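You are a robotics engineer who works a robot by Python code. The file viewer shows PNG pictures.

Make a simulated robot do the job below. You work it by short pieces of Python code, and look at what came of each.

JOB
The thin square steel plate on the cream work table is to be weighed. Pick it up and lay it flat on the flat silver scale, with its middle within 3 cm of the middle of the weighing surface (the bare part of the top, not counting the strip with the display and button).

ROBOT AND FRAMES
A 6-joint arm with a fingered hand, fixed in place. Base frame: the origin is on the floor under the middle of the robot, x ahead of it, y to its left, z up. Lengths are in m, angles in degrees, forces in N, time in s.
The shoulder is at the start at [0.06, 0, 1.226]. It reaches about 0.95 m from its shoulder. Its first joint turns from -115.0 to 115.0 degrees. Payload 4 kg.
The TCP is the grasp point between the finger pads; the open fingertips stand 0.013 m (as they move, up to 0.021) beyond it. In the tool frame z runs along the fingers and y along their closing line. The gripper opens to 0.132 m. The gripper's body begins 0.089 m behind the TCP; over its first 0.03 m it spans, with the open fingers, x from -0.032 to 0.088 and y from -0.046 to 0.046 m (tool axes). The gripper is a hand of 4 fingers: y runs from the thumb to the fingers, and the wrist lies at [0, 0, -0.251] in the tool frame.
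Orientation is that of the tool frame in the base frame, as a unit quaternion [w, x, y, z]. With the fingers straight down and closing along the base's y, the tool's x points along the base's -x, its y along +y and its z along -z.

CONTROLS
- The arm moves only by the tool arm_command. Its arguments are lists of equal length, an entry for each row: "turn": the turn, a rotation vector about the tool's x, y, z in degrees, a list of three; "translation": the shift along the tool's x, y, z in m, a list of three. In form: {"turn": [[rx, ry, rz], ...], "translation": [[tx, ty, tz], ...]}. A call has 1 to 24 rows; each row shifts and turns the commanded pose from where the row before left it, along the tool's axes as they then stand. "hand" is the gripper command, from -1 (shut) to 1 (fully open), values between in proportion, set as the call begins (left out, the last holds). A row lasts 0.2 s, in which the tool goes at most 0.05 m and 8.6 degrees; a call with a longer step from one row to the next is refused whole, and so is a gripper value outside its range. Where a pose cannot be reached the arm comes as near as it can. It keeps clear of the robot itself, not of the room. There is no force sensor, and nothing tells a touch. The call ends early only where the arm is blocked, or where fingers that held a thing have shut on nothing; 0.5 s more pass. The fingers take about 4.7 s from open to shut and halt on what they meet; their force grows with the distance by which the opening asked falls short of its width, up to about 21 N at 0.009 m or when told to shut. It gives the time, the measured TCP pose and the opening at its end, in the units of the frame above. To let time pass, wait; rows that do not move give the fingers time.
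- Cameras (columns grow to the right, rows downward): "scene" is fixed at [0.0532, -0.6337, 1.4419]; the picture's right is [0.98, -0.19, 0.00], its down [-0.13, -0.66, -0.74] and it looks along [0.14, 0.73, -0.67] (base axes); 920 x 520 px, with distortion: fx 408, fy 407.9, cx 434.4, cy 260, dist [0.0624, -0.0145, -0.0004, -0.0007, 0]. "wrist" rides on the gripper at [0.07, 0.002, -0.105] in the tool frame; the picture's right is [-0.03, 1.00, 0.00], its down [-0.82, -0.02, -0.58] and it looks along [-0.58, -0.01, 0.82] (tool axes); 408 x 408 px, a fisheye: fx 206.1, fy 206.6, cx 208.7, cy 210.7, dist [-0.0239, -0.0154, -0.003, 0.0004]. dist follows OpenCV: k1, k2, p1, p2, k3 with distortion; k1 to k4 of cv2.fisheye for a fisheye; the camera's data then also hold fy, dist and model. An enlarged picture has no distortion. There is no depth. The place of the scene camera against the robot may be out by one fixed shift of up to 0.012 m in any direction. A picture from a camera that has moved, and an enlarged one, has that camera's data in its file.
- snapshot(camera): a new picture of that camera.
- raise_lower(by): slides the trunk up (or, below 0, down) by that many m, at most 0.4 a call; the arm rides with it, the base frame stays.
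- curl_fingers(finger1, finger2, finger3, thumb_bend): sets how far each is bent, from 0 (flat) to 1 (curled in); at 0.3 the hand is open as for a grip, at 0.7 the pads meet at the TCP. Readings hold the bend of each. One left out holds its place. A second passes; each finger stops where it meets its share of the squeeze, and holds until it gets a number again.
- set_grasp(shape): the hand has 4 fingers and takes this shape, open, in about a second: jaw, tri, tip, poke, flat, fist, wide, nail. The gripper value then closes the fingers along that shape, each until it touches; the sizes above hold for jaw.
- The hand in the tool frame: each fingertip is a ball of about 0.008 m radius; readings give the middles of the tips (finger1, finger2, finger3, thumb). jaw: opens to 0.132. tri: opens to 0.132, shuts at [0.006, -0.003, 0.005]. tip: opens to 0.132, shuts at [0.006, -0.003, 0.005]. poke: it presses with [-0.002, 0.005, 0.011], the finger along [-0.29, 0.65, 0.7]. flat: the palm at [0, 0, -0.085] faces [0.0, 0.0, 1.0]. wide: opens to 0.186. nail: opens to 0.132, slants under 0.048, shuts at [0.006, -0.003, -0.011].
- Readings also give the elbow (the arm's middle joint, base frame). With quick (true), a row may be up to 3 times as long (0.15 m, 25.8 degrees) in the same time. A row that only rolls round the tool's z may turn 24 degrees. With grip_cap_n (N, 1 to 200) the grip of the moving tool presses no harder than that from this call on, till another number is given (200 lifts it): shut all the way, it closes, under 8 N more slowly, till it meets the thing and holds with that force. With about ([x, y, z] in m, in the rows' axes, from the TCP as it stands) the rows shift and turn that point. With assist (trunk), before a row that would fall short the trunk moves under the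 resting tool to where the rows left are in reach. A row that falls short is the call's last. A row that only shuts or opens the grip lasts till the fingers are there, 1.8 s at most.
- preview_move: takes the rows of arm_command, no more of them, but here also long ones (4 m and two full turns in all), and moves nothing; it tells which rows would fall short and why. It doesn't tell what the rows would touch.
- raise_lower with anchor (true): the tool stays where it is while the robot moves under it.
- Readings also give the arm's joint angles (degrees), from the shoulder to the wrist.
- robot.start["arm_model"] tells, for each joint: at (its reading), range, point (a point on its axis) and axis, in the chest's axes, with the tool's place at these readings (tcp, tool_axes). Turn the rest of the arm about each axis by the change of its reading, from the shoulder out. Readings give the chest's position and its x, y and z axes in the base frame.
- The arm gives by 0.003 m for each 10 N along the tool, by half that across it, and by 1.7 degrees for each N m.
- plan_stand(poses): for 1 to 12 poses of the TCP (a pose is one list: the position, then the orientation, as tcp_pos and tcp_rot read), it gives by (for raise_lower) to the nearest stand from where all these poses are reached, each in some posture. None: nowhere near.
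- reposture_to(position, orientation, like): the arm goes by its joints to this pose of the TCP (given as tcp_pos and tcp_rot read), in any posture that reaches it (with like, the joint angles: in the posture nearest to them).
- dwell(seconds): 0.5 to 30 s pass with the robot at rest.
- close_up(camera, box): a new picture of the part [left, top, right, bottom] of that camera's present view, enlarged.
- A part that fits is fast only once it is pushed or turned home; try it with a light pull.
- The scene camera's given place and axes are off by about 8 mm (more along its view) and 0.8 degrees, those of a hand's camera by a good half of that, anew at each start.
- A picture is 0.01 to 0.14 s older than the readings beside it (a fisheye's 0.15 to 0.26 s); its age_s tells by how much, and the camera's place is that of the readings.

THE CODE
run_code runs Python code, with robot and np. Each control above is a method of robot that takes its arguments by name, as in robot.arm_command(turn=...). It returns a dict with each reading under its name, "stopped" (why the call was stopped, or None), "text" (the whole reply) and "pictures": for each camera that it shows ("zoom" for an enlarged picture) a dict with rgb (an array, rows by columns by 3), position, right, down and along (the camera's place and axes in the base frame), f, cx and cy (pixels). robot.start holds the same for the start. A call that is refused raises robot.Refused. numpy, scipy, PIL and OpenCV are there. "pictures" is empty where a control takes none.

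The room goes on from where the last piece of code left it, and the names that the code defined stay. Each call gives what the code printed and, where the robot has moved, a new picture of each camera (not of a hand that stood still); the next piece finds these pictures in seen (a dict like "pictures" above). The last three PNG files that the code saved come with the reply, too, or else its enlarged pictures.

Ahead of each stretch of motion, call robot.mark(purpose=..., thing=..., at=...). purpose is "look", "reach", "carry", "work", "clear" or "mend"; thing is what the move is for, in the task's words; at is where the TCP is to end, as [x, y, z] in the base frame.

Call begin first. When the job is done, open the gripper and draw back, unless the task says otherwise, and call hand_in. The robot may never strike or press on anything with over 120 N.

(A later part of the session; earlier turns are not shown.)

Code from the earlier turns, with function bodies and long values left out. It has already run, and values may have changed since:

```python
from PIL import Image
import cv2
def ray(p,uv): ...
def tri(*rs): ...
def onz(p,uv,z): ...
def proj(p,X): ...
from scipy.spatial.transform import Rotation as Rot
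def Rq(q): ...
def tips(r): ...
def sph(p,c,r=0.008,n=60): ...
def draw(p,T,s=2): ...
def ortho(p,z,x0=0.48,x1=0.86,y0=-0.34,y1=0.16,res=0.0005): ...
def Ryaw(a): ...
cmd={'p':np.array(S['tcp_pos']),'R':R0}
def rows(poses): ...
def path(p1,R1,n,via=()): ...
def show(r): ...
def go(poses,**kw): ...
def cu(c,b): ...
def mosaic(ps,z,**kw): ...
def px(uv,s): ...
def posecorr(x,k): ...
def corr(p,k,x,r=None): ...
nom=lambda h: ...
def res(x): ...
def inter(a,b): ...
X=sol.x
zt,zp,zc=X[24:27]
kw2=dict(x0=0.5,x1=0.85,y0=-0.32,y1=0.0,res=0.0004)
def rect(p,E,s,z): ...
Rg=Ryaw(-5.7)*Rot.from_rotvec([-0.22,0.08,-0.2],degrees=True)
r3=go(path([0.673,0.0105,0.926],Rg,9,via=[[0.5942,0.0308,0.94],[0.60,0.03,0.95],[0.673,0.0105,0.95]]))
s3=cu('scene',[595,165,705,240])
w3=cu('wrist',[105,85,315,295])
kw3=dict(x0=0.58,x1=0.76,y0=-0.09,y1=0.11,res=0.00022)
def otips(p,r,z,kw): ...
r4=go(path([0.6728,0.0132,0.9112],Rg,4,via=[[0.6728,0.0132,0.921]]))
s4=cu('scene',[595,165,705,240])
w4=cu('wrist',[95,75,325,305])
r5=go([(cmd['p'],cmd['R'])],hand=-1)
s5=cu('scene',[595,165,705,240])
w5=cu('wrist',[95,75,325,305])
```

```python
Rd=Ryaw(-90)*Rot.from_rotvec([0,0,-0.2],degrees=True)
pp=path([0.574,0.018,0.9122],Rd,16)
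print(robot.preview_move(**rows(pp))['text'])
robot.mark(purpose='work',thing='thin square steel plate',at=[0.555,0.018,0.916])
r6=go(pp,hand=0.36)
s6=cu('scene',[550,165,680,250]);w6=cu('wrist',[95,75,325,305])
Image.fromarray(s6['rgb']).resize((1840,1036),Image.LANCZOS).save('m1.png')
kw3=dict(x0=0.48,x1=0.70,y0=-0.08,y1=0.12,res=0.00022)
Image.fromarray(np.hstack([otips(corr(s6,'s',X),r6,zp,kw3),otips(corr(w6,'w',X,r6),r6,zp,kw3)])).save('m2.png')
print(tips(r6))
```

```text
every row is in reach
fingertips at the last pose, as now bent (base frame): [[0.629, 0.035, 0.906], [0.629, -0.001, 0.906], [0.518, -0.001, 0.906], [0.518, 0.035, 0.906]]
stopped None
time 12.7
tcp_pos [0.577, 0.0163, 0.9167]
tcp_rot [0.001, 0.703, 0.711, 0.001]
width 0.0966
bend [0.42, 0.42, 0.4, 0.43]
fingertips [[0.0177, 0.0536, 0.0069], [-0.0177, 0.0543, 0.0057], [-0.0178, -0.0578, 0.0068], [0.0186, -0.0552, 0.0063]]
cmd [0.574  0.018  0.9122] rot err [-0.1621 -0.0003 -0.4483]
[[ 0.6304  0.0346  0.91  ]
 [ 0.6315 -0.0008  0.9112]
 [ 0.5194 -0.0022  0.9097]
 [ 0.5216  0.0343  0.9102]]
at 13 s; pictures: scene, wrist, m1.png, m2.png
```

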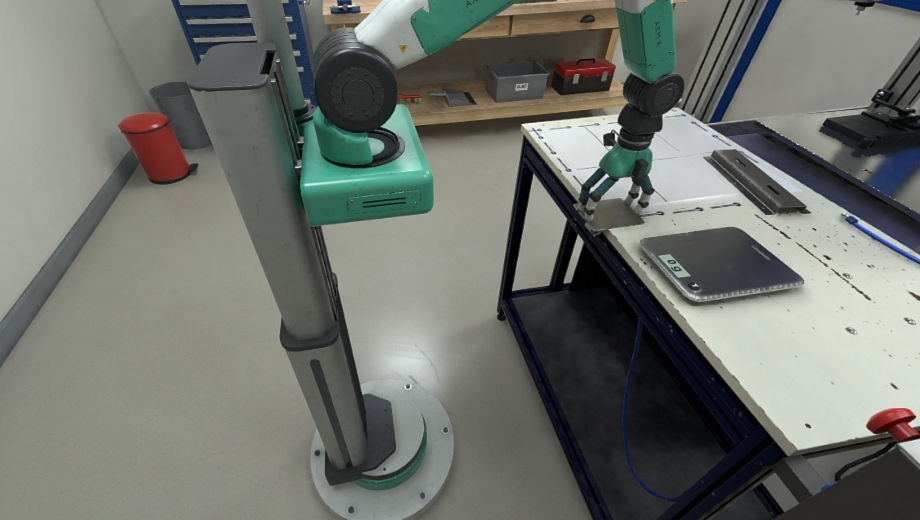

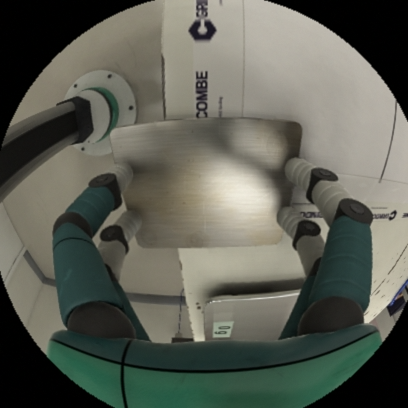

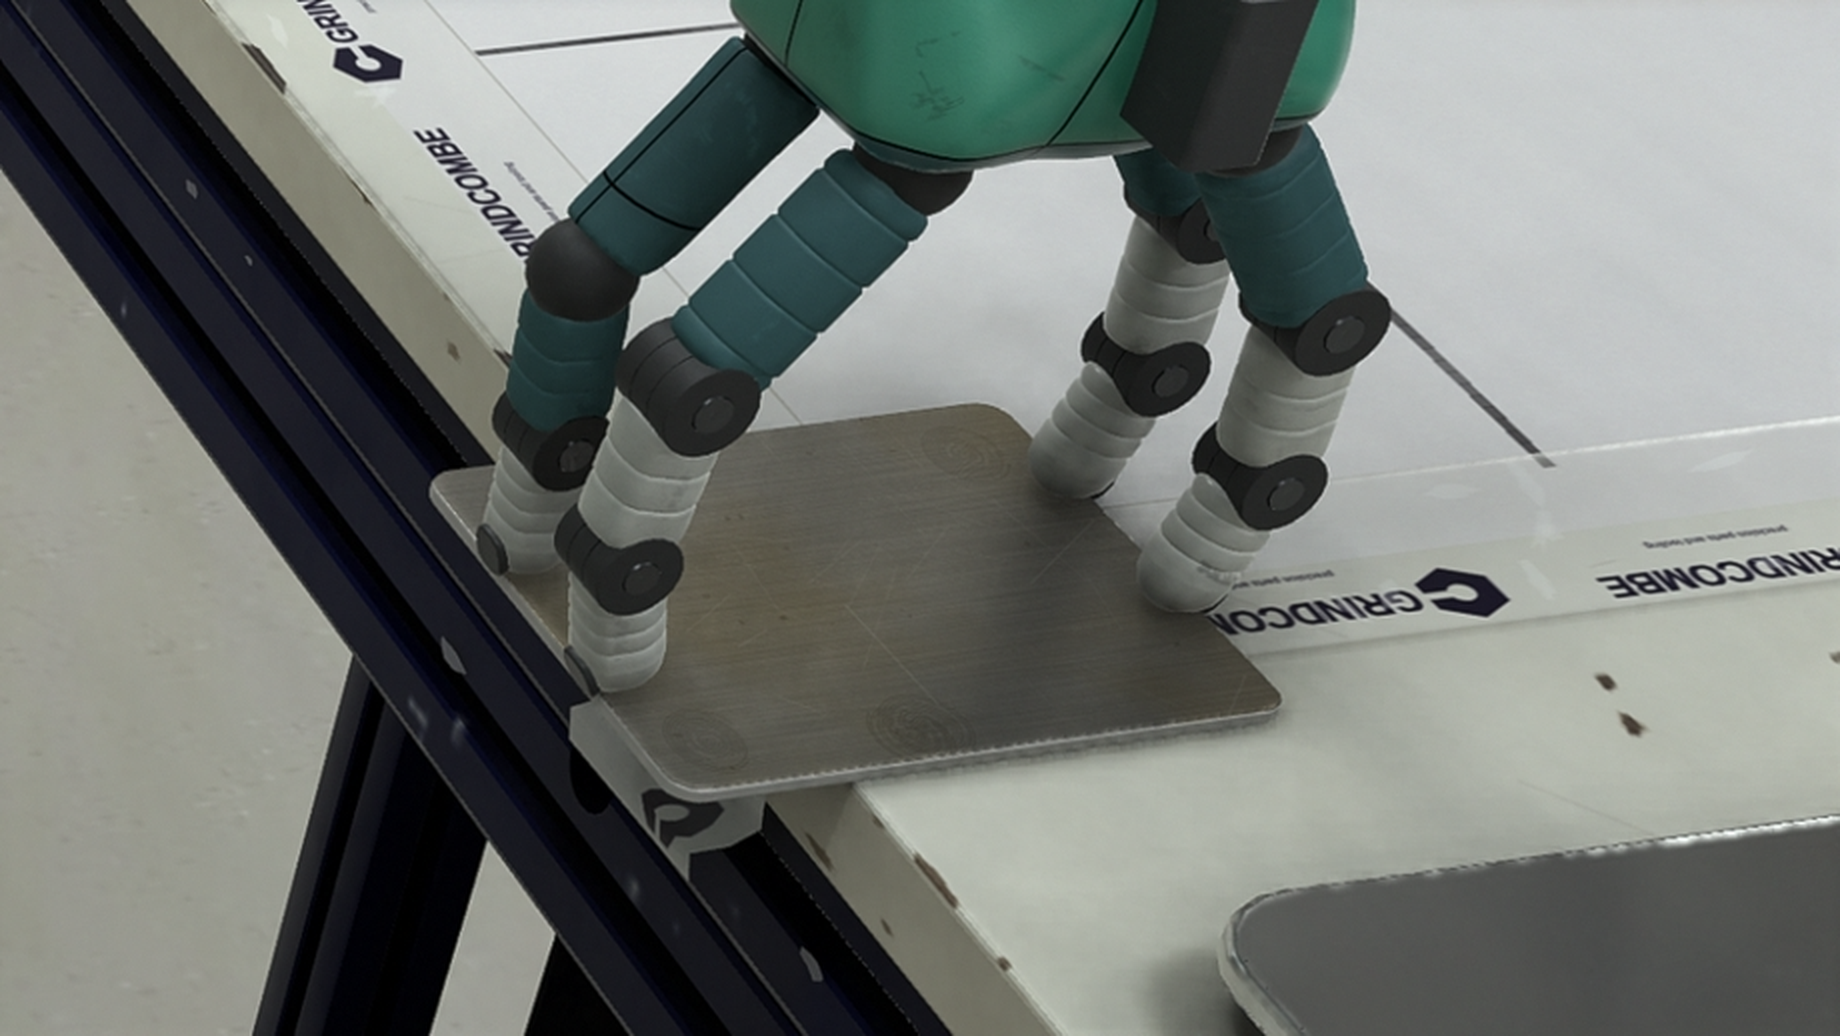

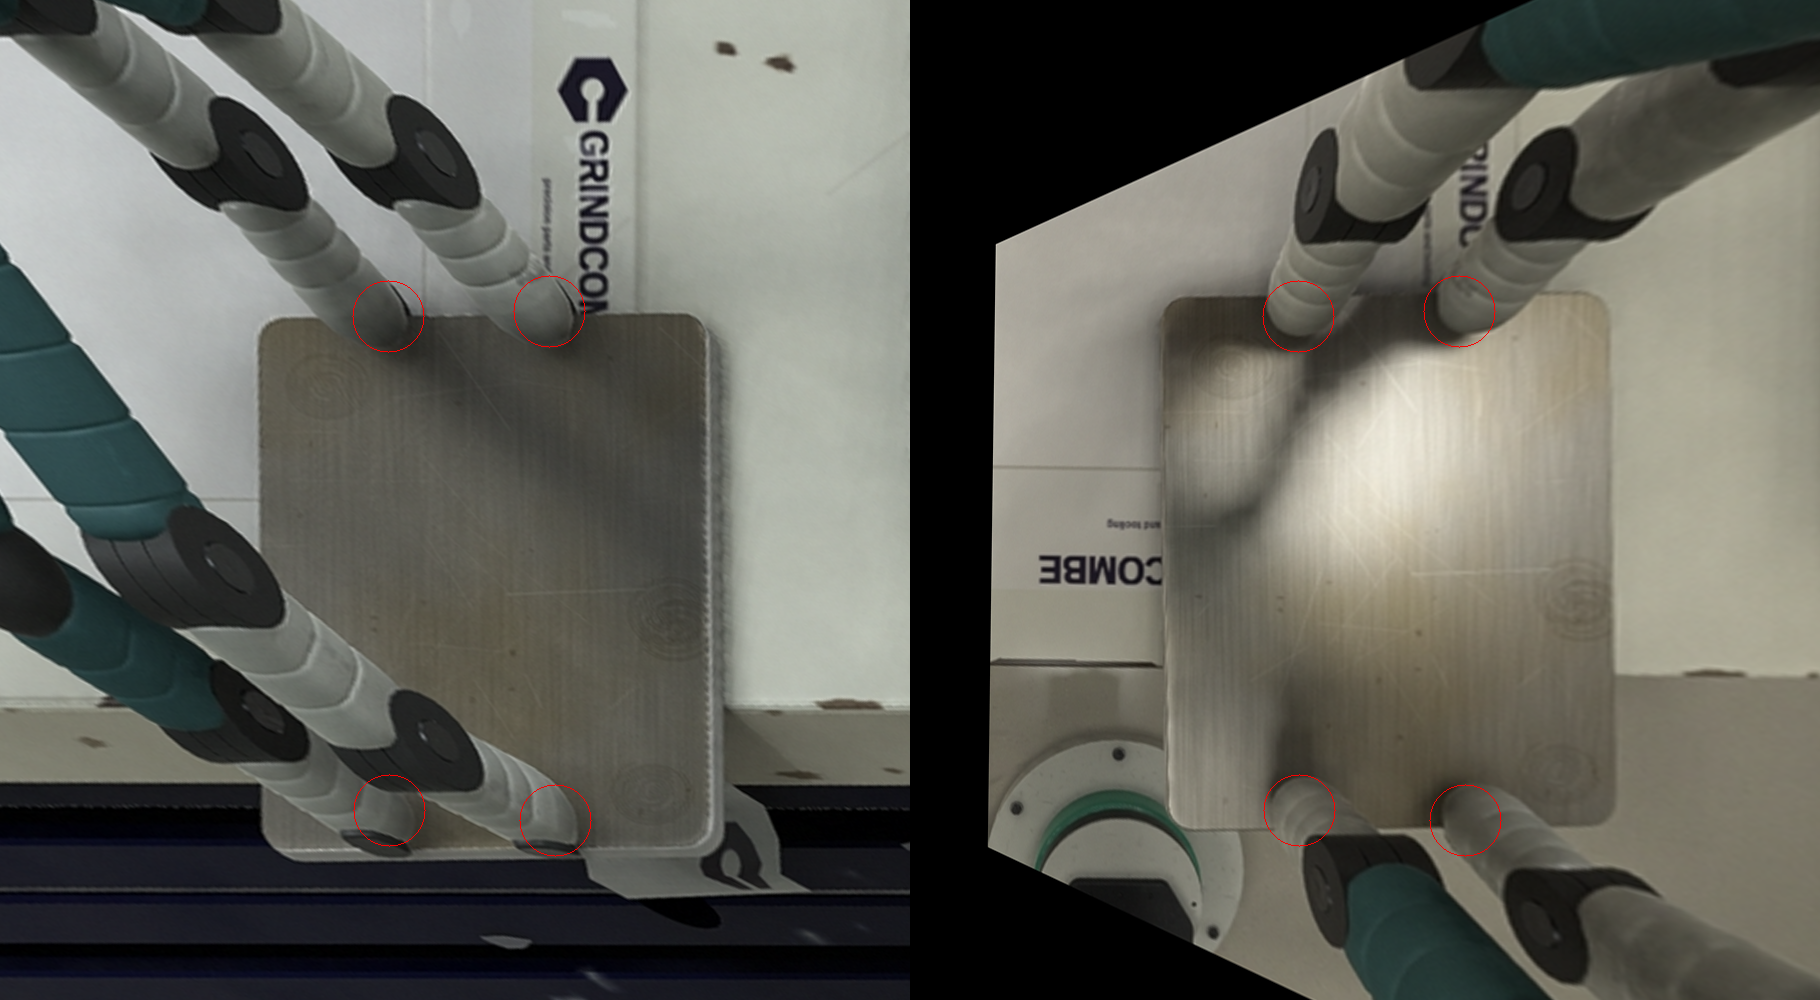

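```python
Rd=Ryaw(-90.6)*Rot.from_rotvec([0,0,-0.2],degrees=True)
robot.mark(purpose='work',thing='thin square steel plate',at=[0.560,0.017,0.916])
r7=go(path([0.5573,0.018,0.9128],Rd,5))
s7=cu('scene',[550,165,680,250]);w7=cu('wrist',[95,75,325,305])
Image.fromarray(s7['rgb']).resize((1840,1036),Image.LANCZOS).save('m1.png')
kw3=dict(x0=0.48,x1=0.64,y0=-0.07,y1=0.11,res=0.0002)
Image.fromarray(np.hstack([otips(corr(s7,'s',X),r7,zp,kw3),otips(corr(w7,'w',X,r7),r7,zp,kw3)])).save('m2.png')
print(tips(r7))
```

```text
stopped None
time 14.0
tcp_pos [0.5616, 0.0162, 0.9157]
tcp_rot [0.002, 0.709, 0.705, 0.001]
width 0.0967
bend [0.42, 0.42, 0.4, 0.43]
fingertips [[0.0182, 0.0538, 0.0065], [-0.0177, 0.0543, 0.0057], [-0.0181, -0.057, 0.0061], [0.0186, -0.0552, 0.0063]]
cmd [0.5573 0.018  0.9128] rot err [-0.2434 -0.0802 -0.0758]
[[ 0.6155  0.0341  0.9094]
 [ 0.6158 -0.0018  0.9103]
 [ 0.5045 -0.0016  0.9094]
 [ 0.5065  0.0351  0.9091]]
at 14 s; pictures: scene, wrist, m1.png, m2.png
```

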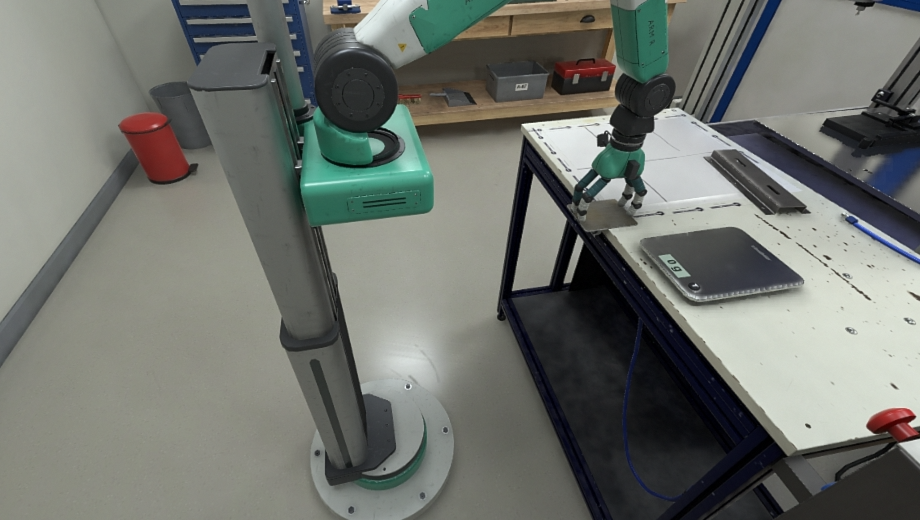

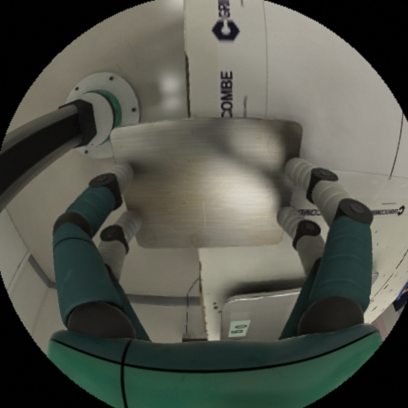

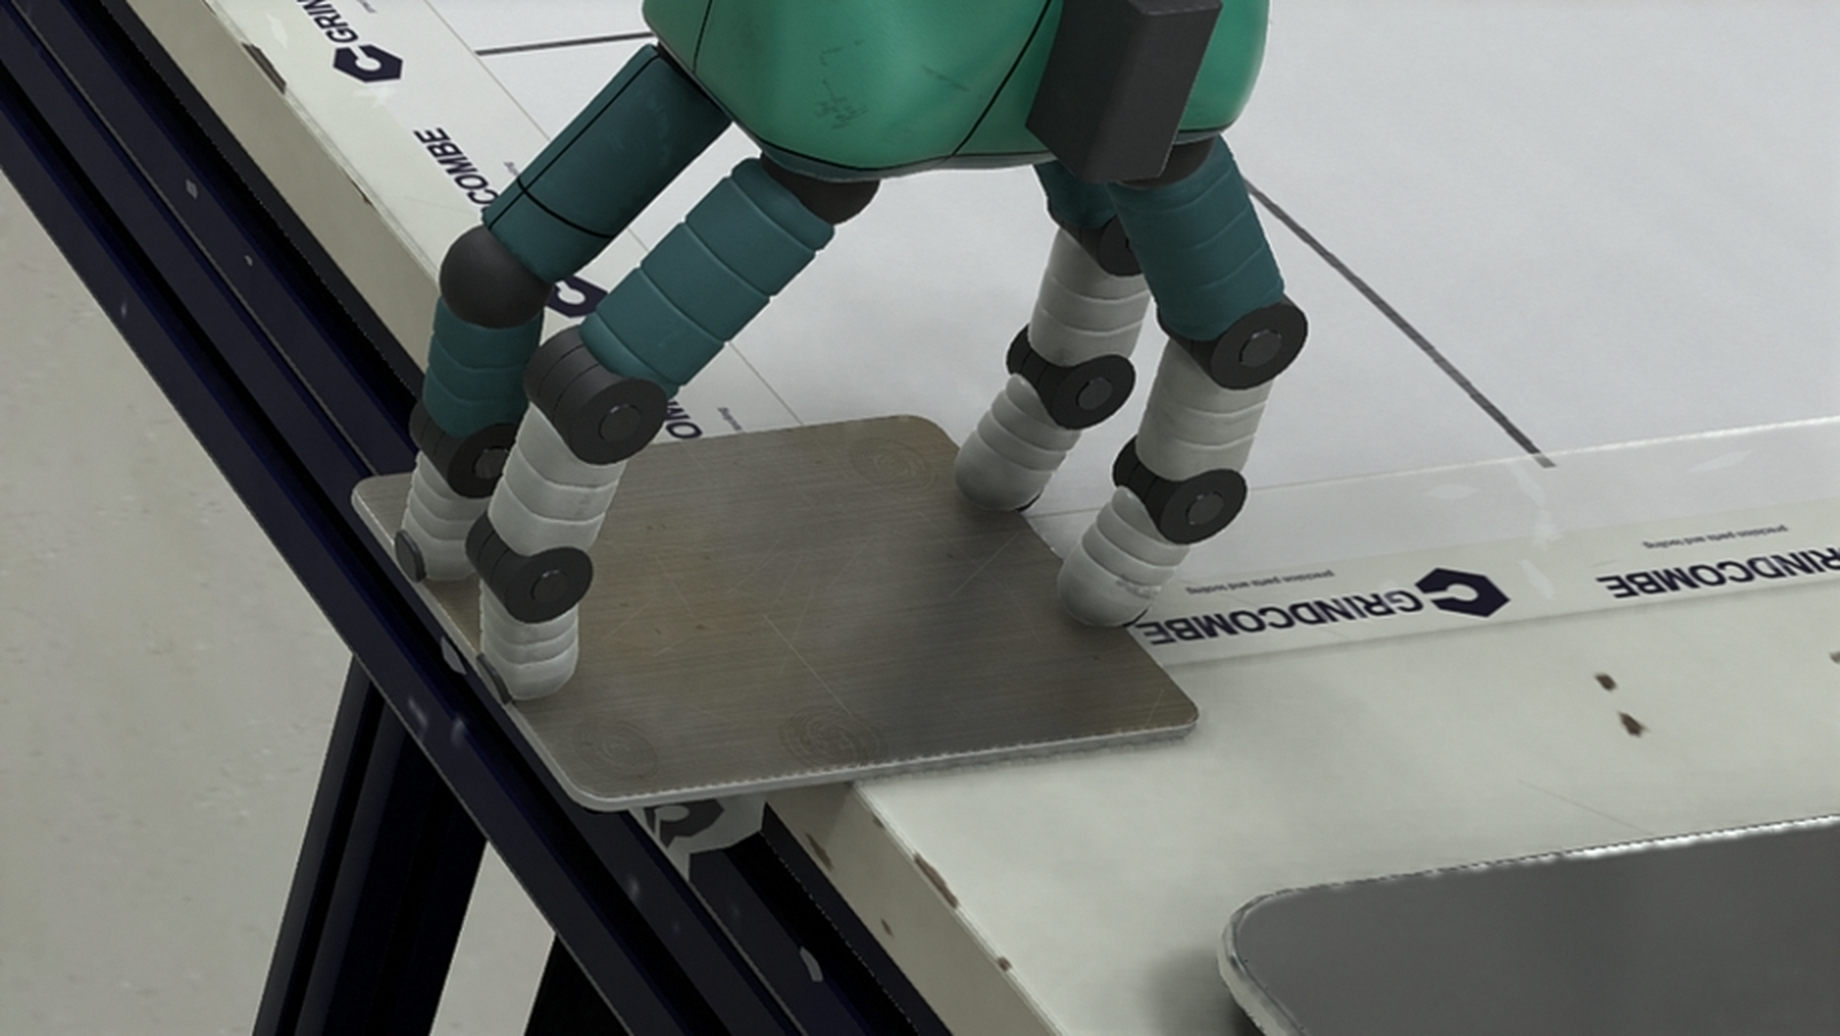

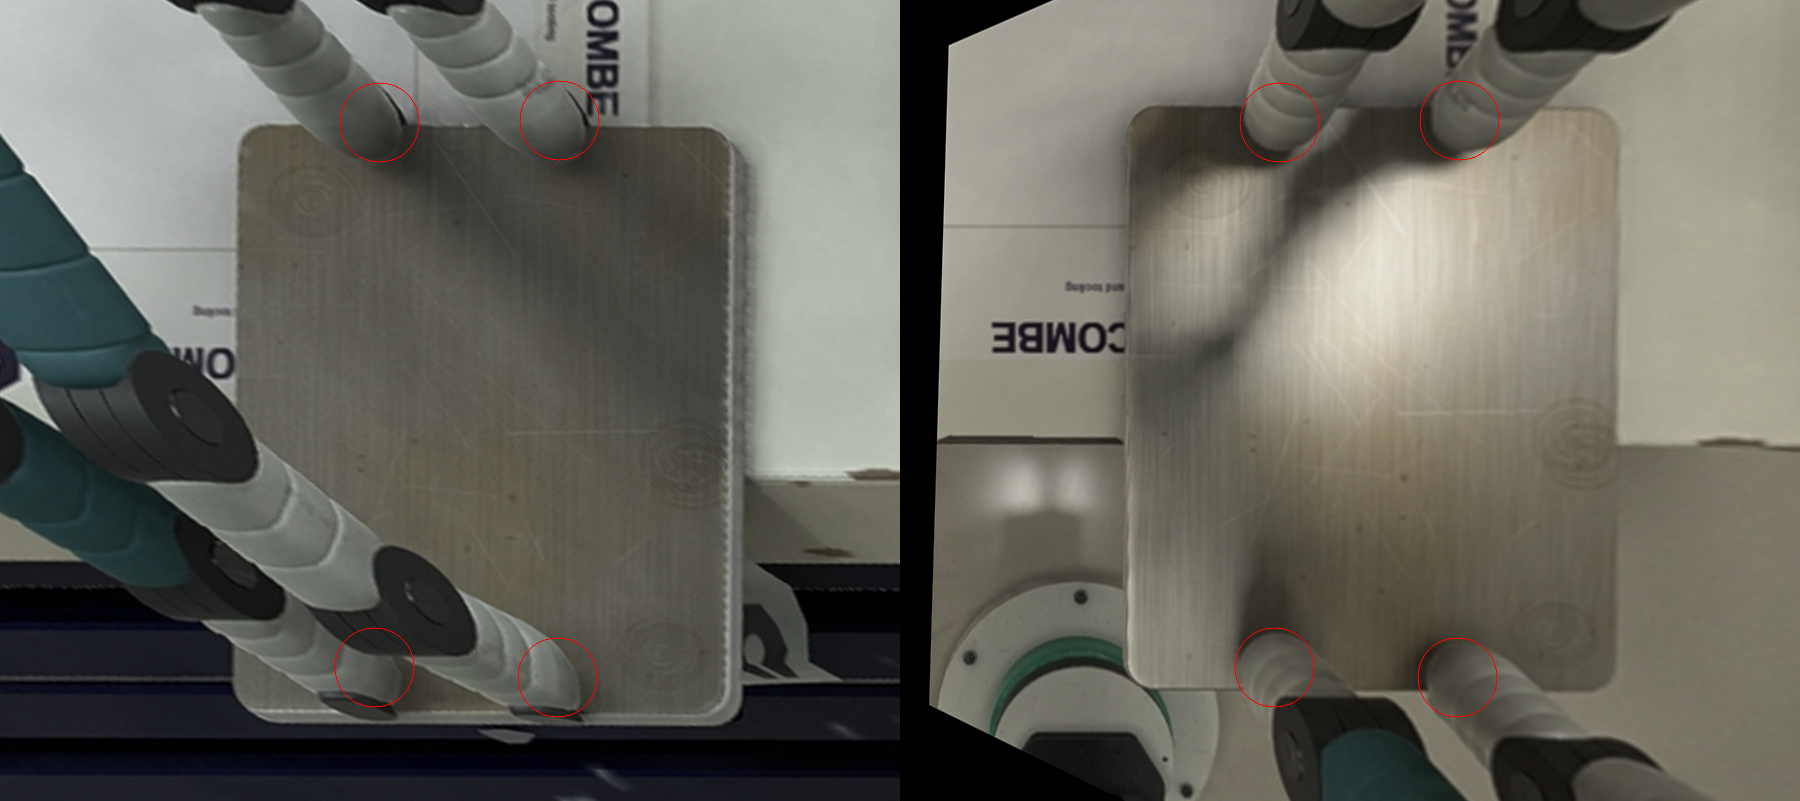

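```python
robot.mark(purpose='reach',thing='thin square steel plate',at=[0.520,0.0155,0.906])
r8=go([(np.array([0.5565,0.0175,z]),Rd) for z in (0.9142,0.9165,0.920,0.926)])
s8=cu('scene',[550,165,680,250]);w8=cu('wrist',[95,75,325,305])
Image.fromarray(np.hstack([otips(corr(s8,'s',X),r8,zp,kw3),otips(corr(w8,'w',X,r8),r8,zp,kw3)])).save('m2.png')
print(tips(r8))
```

```text
stopped None
time 15.3
tcp_pos [0.5572, 0.0161, 0.9254]
tcp_rot [-0.001, 0.709, 0.705, 0.0]
width 0.097
bend [0.42, 0.42, 0.4, 0.43]
fingertips [[0.0174, 0.0523, 0.0066], [-0.0177, 0.0518, 0.0059], [-0.0178, -0.0583, 0.0059], [0.0186, -0.0552, 0.0063]]
cmd [0.5565 0.0175 0.926 ] rot err [ 0.0813  0.0808 -0.0758]
[[ 0.6096  0.0332  0.9188]
 [ 0.6089 -0.0019  0.9194]
 [ 0.4988 -0.0014  0.9196]
 [ 0.5021  0.035   0.9192]]
at 15 s; pictures: scene, wrist, m2.png
```

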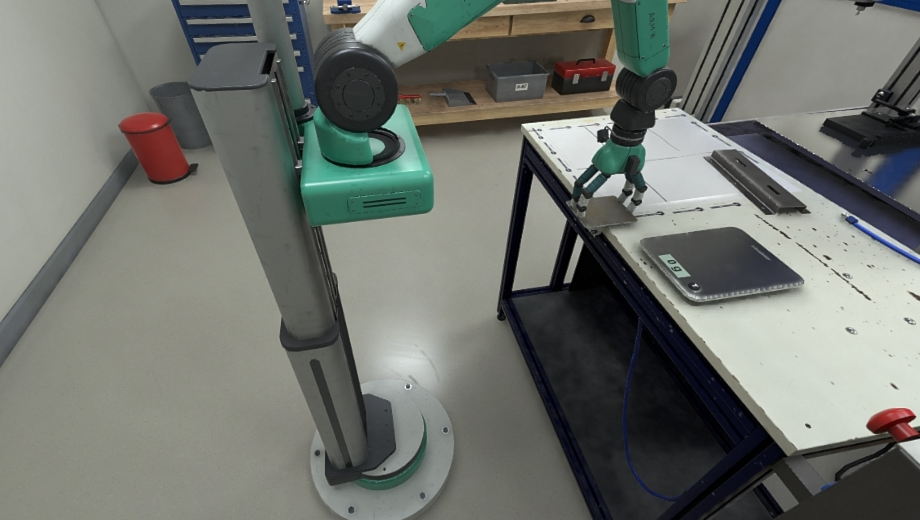

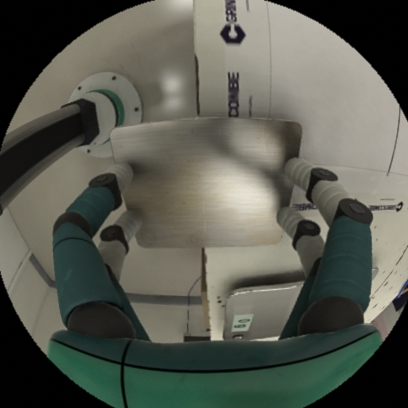

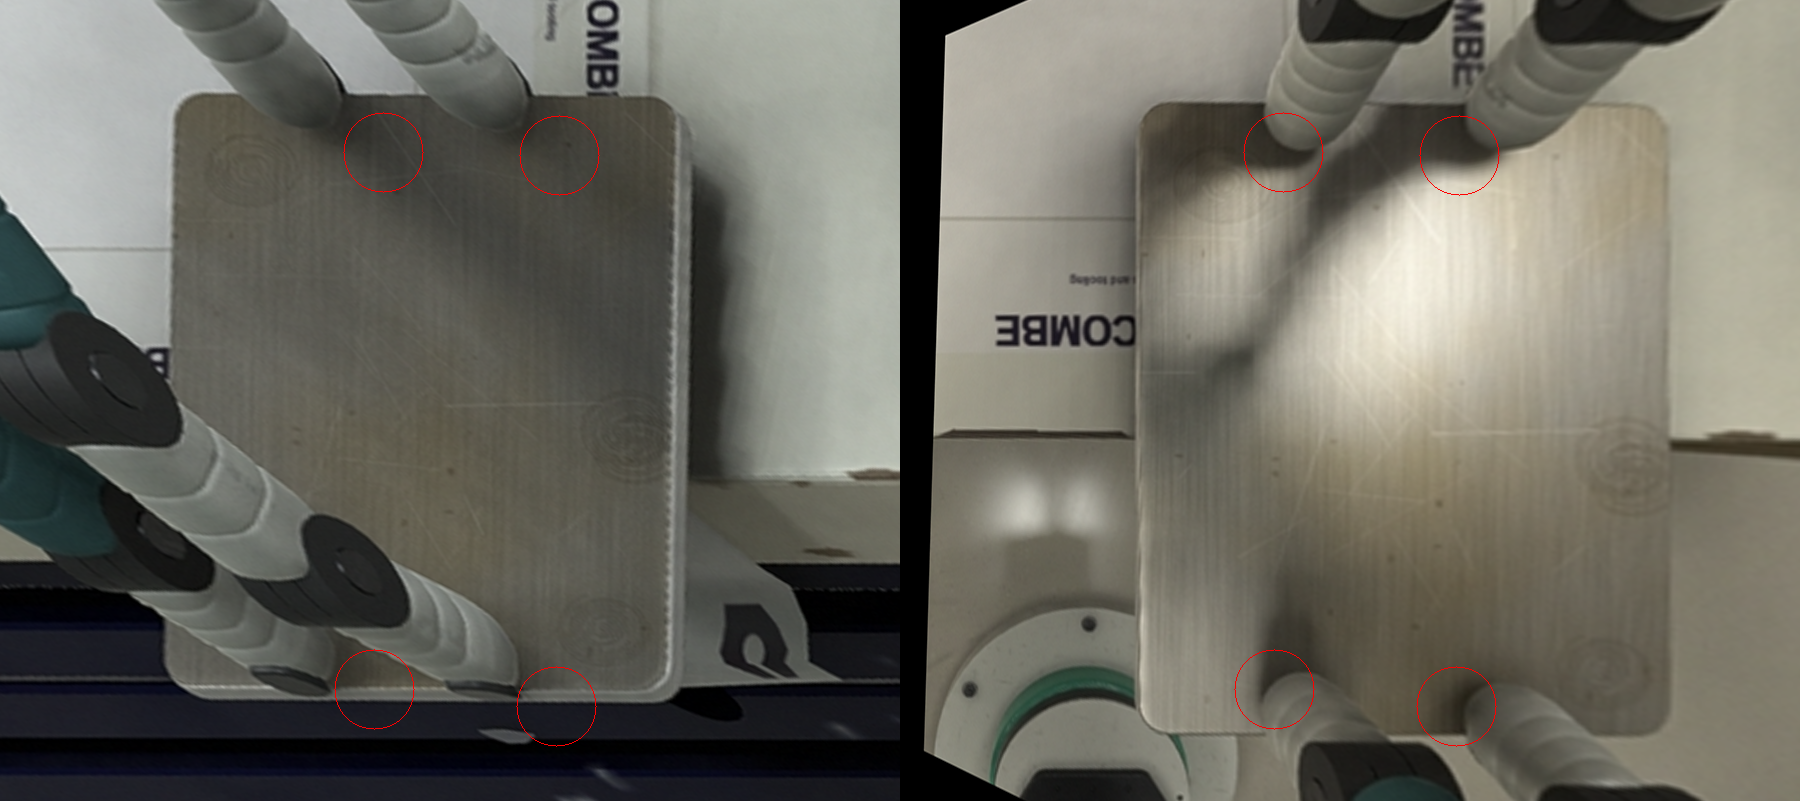

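```python
a=cu('scene',[565,195,605,225]);b=cu('scene',[612,185,652,215]);w8b=cu('wrist',[95,75,325,305])
Image.fromarray(np.hstack([a['rgb'],b['rgb']])).save('m1.png')
Image.fromarray(np.hstack([w5['rgb'],w7['rgb'],w8b['rgb']])).resize((1836,612),Image.LANCZOS).save('m2.png')
def shift(p,q,box):
    l,t,r,b=box;g=lambda im:cv2.GaussianBlur(cv2.cvtColor(im['rgb'],cv2.COLOR_RGB2GRAY).astype(np.float32),(0,0),0.8)
    h=lambda im:(g(im)-cv2.GaussianBlur(g(im),(0,0),3))[t:b,l:r].copy()
    return np.round(cv2.phaseCorrelate(h(p),h(q),cv2.createHanningWindow((r-l,b-t),cv2.CV_32F))[0],2)
BX=[(270,135,330,185),(160,255,220,293),(130,165,200,215),(240,195,295,250)]
for bx in BX: print(shift(w5,w7,bx),shift(w7,w8,bx),shift(w8,w8b,bx))
```

```text
[-4.09 -0.21] [-0.34  0.05] [-0.04 -0.05]
[-1.68  0.28] [-0.26 -0.18] [ 0.08 -0.12]
[-2.74  0.96] [-0.13 -0.31] [-0.11 -0.03]
[-3.18  0.06] [-0.41 -0.3 ] [0.03 0.09]
at 15 s; pictures: m1.png, m2.png
```

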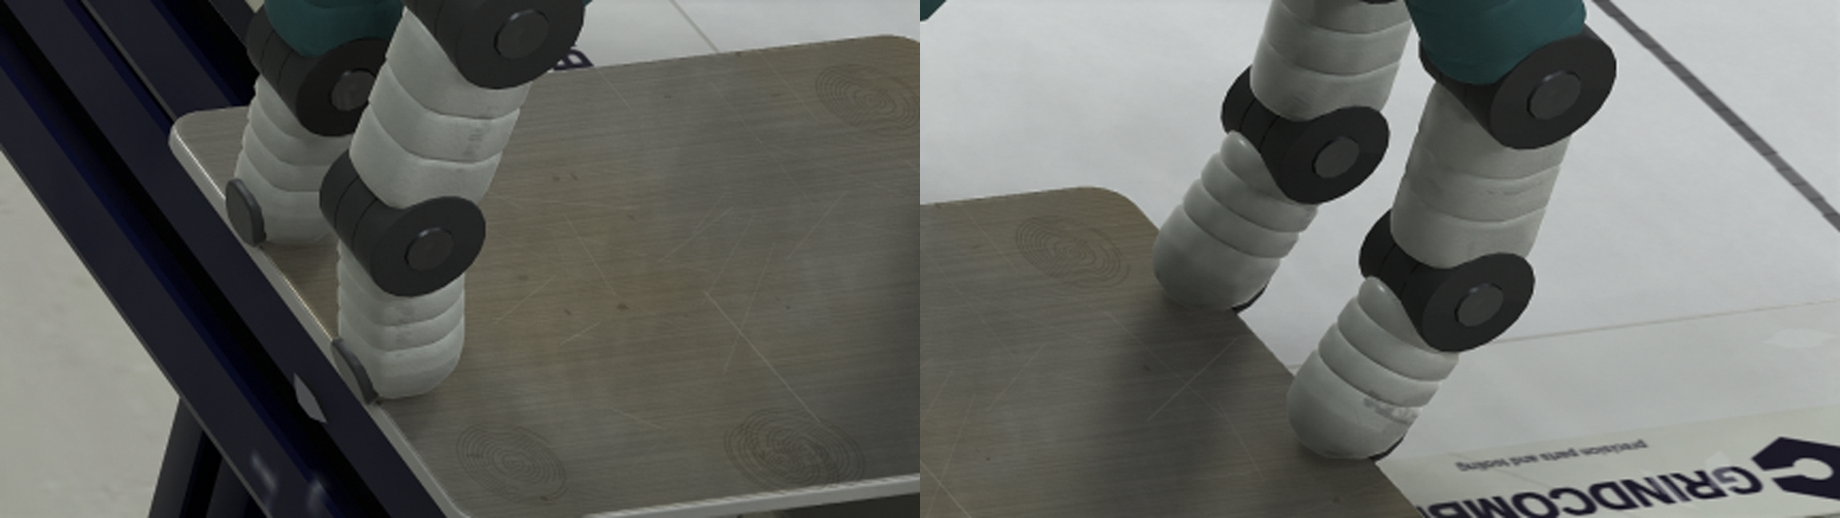

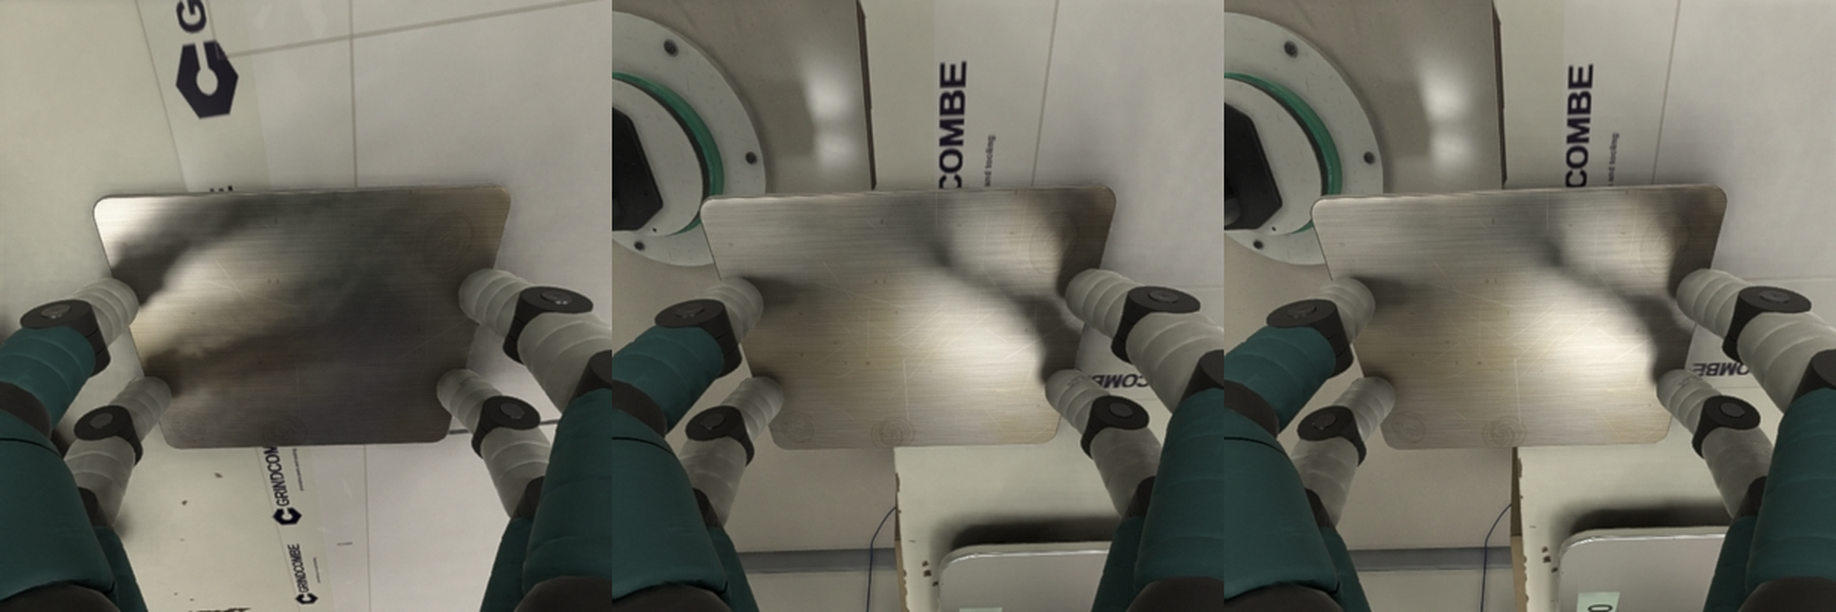

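```python
Rs=Ryaw(-90.3)
pp=path([0.694,-0.177,0.945],Rs,16,via=[[0.66,0.0175,0.936],[0.694,0.01,0.968],[0.694,-0.165,0.956]])
pv=robot.preview_move(**rows(pp));print(pv['text'])
print(np.array([p for p,_ in pp]))
assert 'every row is in reach' in pv['text'] and all(p[2]>0.9445 for p,_ in pp if p[1]<-0.025)
robot.mark(purpose='carry',thing='thin square steel plate',at=[0.695,-0.178,0.935])
r9=go(pp)
s9=cu('scene',[630,190,820,315]);w9=cu('wrist',[95,75,325,305]);w9b=cu('wrist',[60,50,360,350])
for bx in BX: print(shift(w8b,w9,bx))
Image.fromarray(s9['rgb']).resize((1840,1036),Image.LANCZOS).save('m1.png')
Image.fromarray(ortho(corr(w9b,'w',X,r9),zc,**kw2)).save('m2.png')
```

```text
every row is in reach
fingertips at the last pose, as now bent (base frame): [[0.748, -0.161, 0.939], [0.748, -0.197, 0.939], [0.637, -0.196, 0.939], [0.639, -0.16, 0.938]]
[[ 0.5611  0.0175  0.9265]
 [ 0.5735  0.0174  0.9279]
 [ 0.5913  0.0166  0.9306]
 [ 0.6115  0.0143  0.9345]
 [ 0.6319  0.0085  0.9394]
 [ 0.6502 -0.0024  0.9446]
 [ 0.6654 -0.0196  0.9494]
 [ 0.6769 -0.0431  0.9529]
 [ 0.6848 -0.0712  0.9548]
 [ 0.6897 -0.1009  0.9549]
 [ 0.6923 -0.1283  0.9536]
 [ 0.6935 -0.1504  0.9514]
 [ 0.6939 -0.1652  0.949 ]
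 [ 0.694  -0.1732  0.9469]
 [ 0.694  -0.1763  0.9455]
 [ 0.694  -0.177   0.945 ]]
stopped None
time 18.7
tcp_pos [0.696, -0.1782, 0.9468]
tcp_rot [0.001, 0.709, 0.705, 0.0]
width 0.097
bend [0.42, 0.42, 0.4, 0.43]
fingertips [[0.0174, 0.0523, 0.0066], [-0.0177, 0.0518, 0.0059], [-0.0178, -0.0583, 0.0059], [0.0186, -0.0552, 0.0063]]
cmd [ 0.694 -0.177  0.945] rot err [-0.0813 -0.0808  0.0242]
[0.07 0.03]
[-0.1   0.16]
[-0.42 -0.04]
[-0.16  0.35]
at 19 s; pictures: scene, wrist, m1.png, m2.png
```

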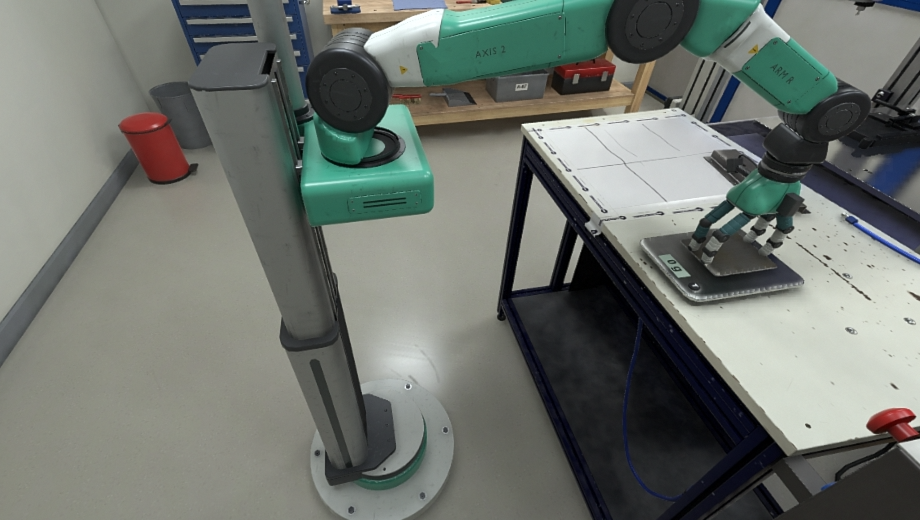

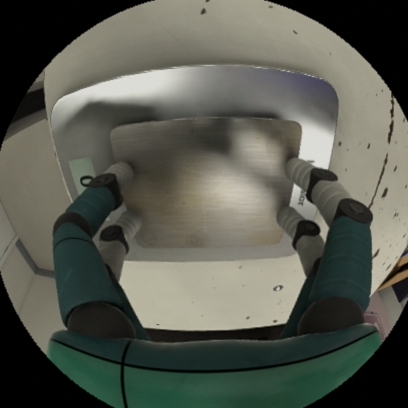

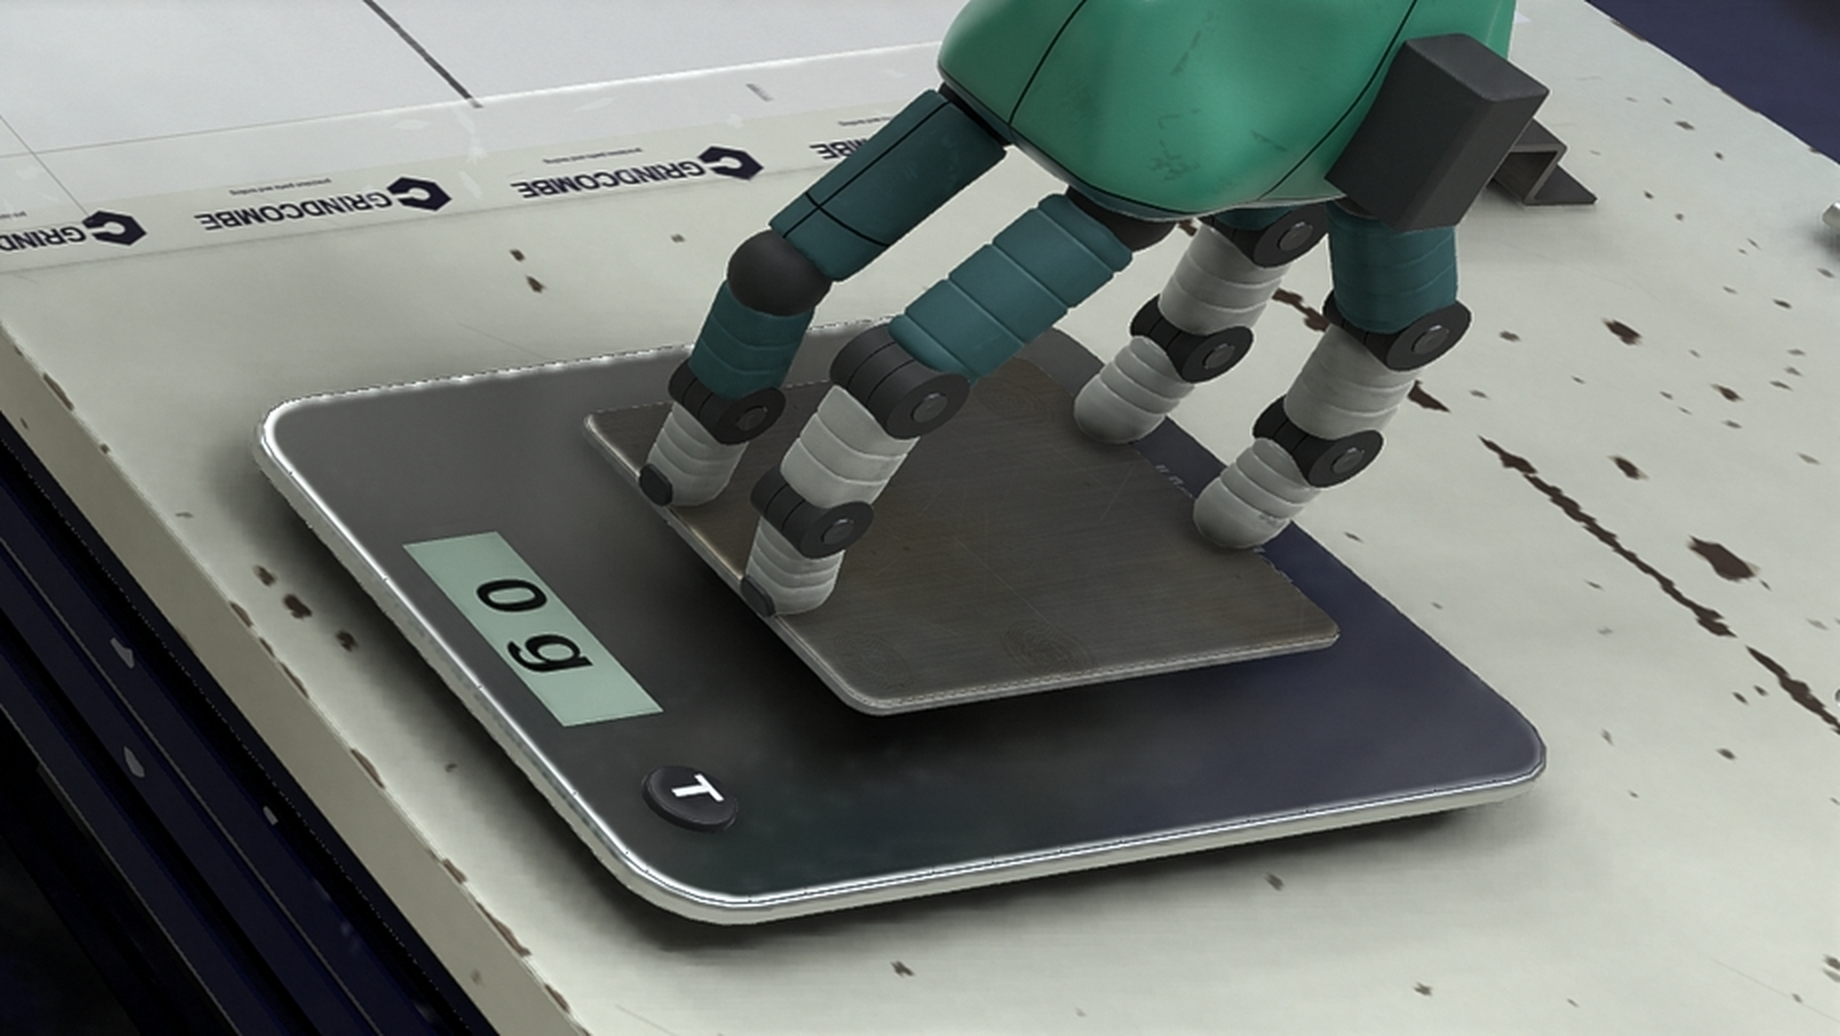

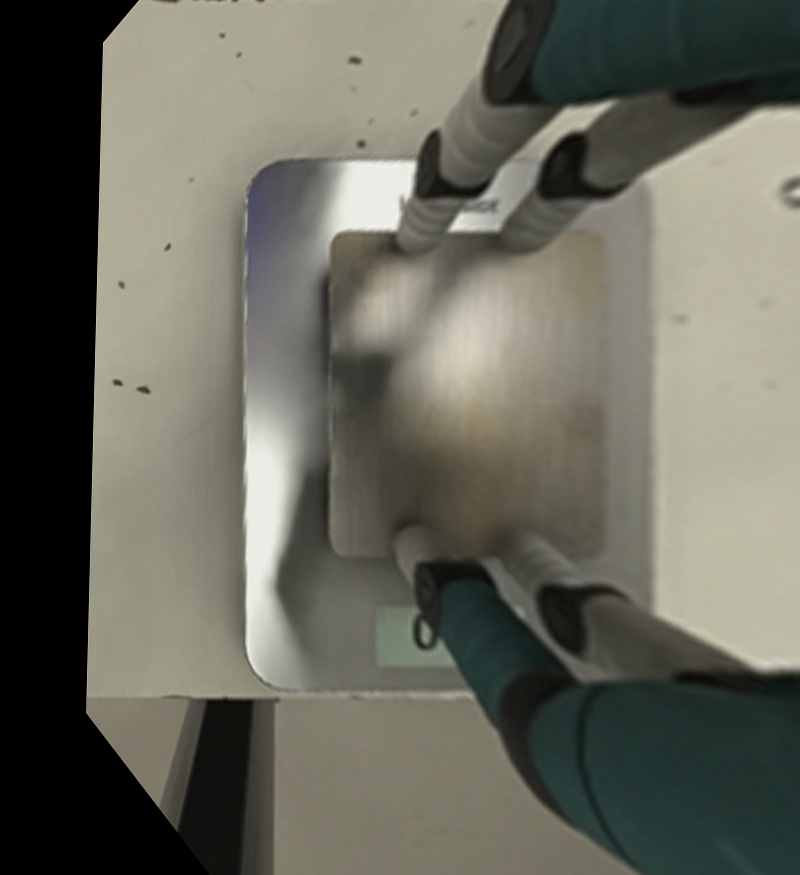

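```python
robot.mark(purpose='carry',thing='thin square steel plate',at=[0.698,-0.178,0.934])
r10=go(path([0.6965,-0.178,0.932],Rs,5))
s10=cu('scene',[630,190,820,315])
Image.fromarray(s10['rgb']).resize((1840,1036),Image.LANCZOS).save('m1.png')
```

```text
stopped None
time 19.9
tcp_pos [0.6982, -0.1784, 0.9338]
tcp_rot [0.002, 0.709, 0.705, 0.001]
width 0.0968
bend [0.42, 0.42, 0.4, 0.43]
fingertips [[0.0174, 0.0523, 0.0066], [-0.0177, 0.0518, 0.0059], [-0.0178, -0.0583, 0.0059], [0.0186, -0.0552, 0.0063]]
cmd [ 0.6965 -0.178   0.932 ] rot err [-0.2433 -0.0804  0.0242]
at 20 s; pictures: scene, wrist, m1.png
```

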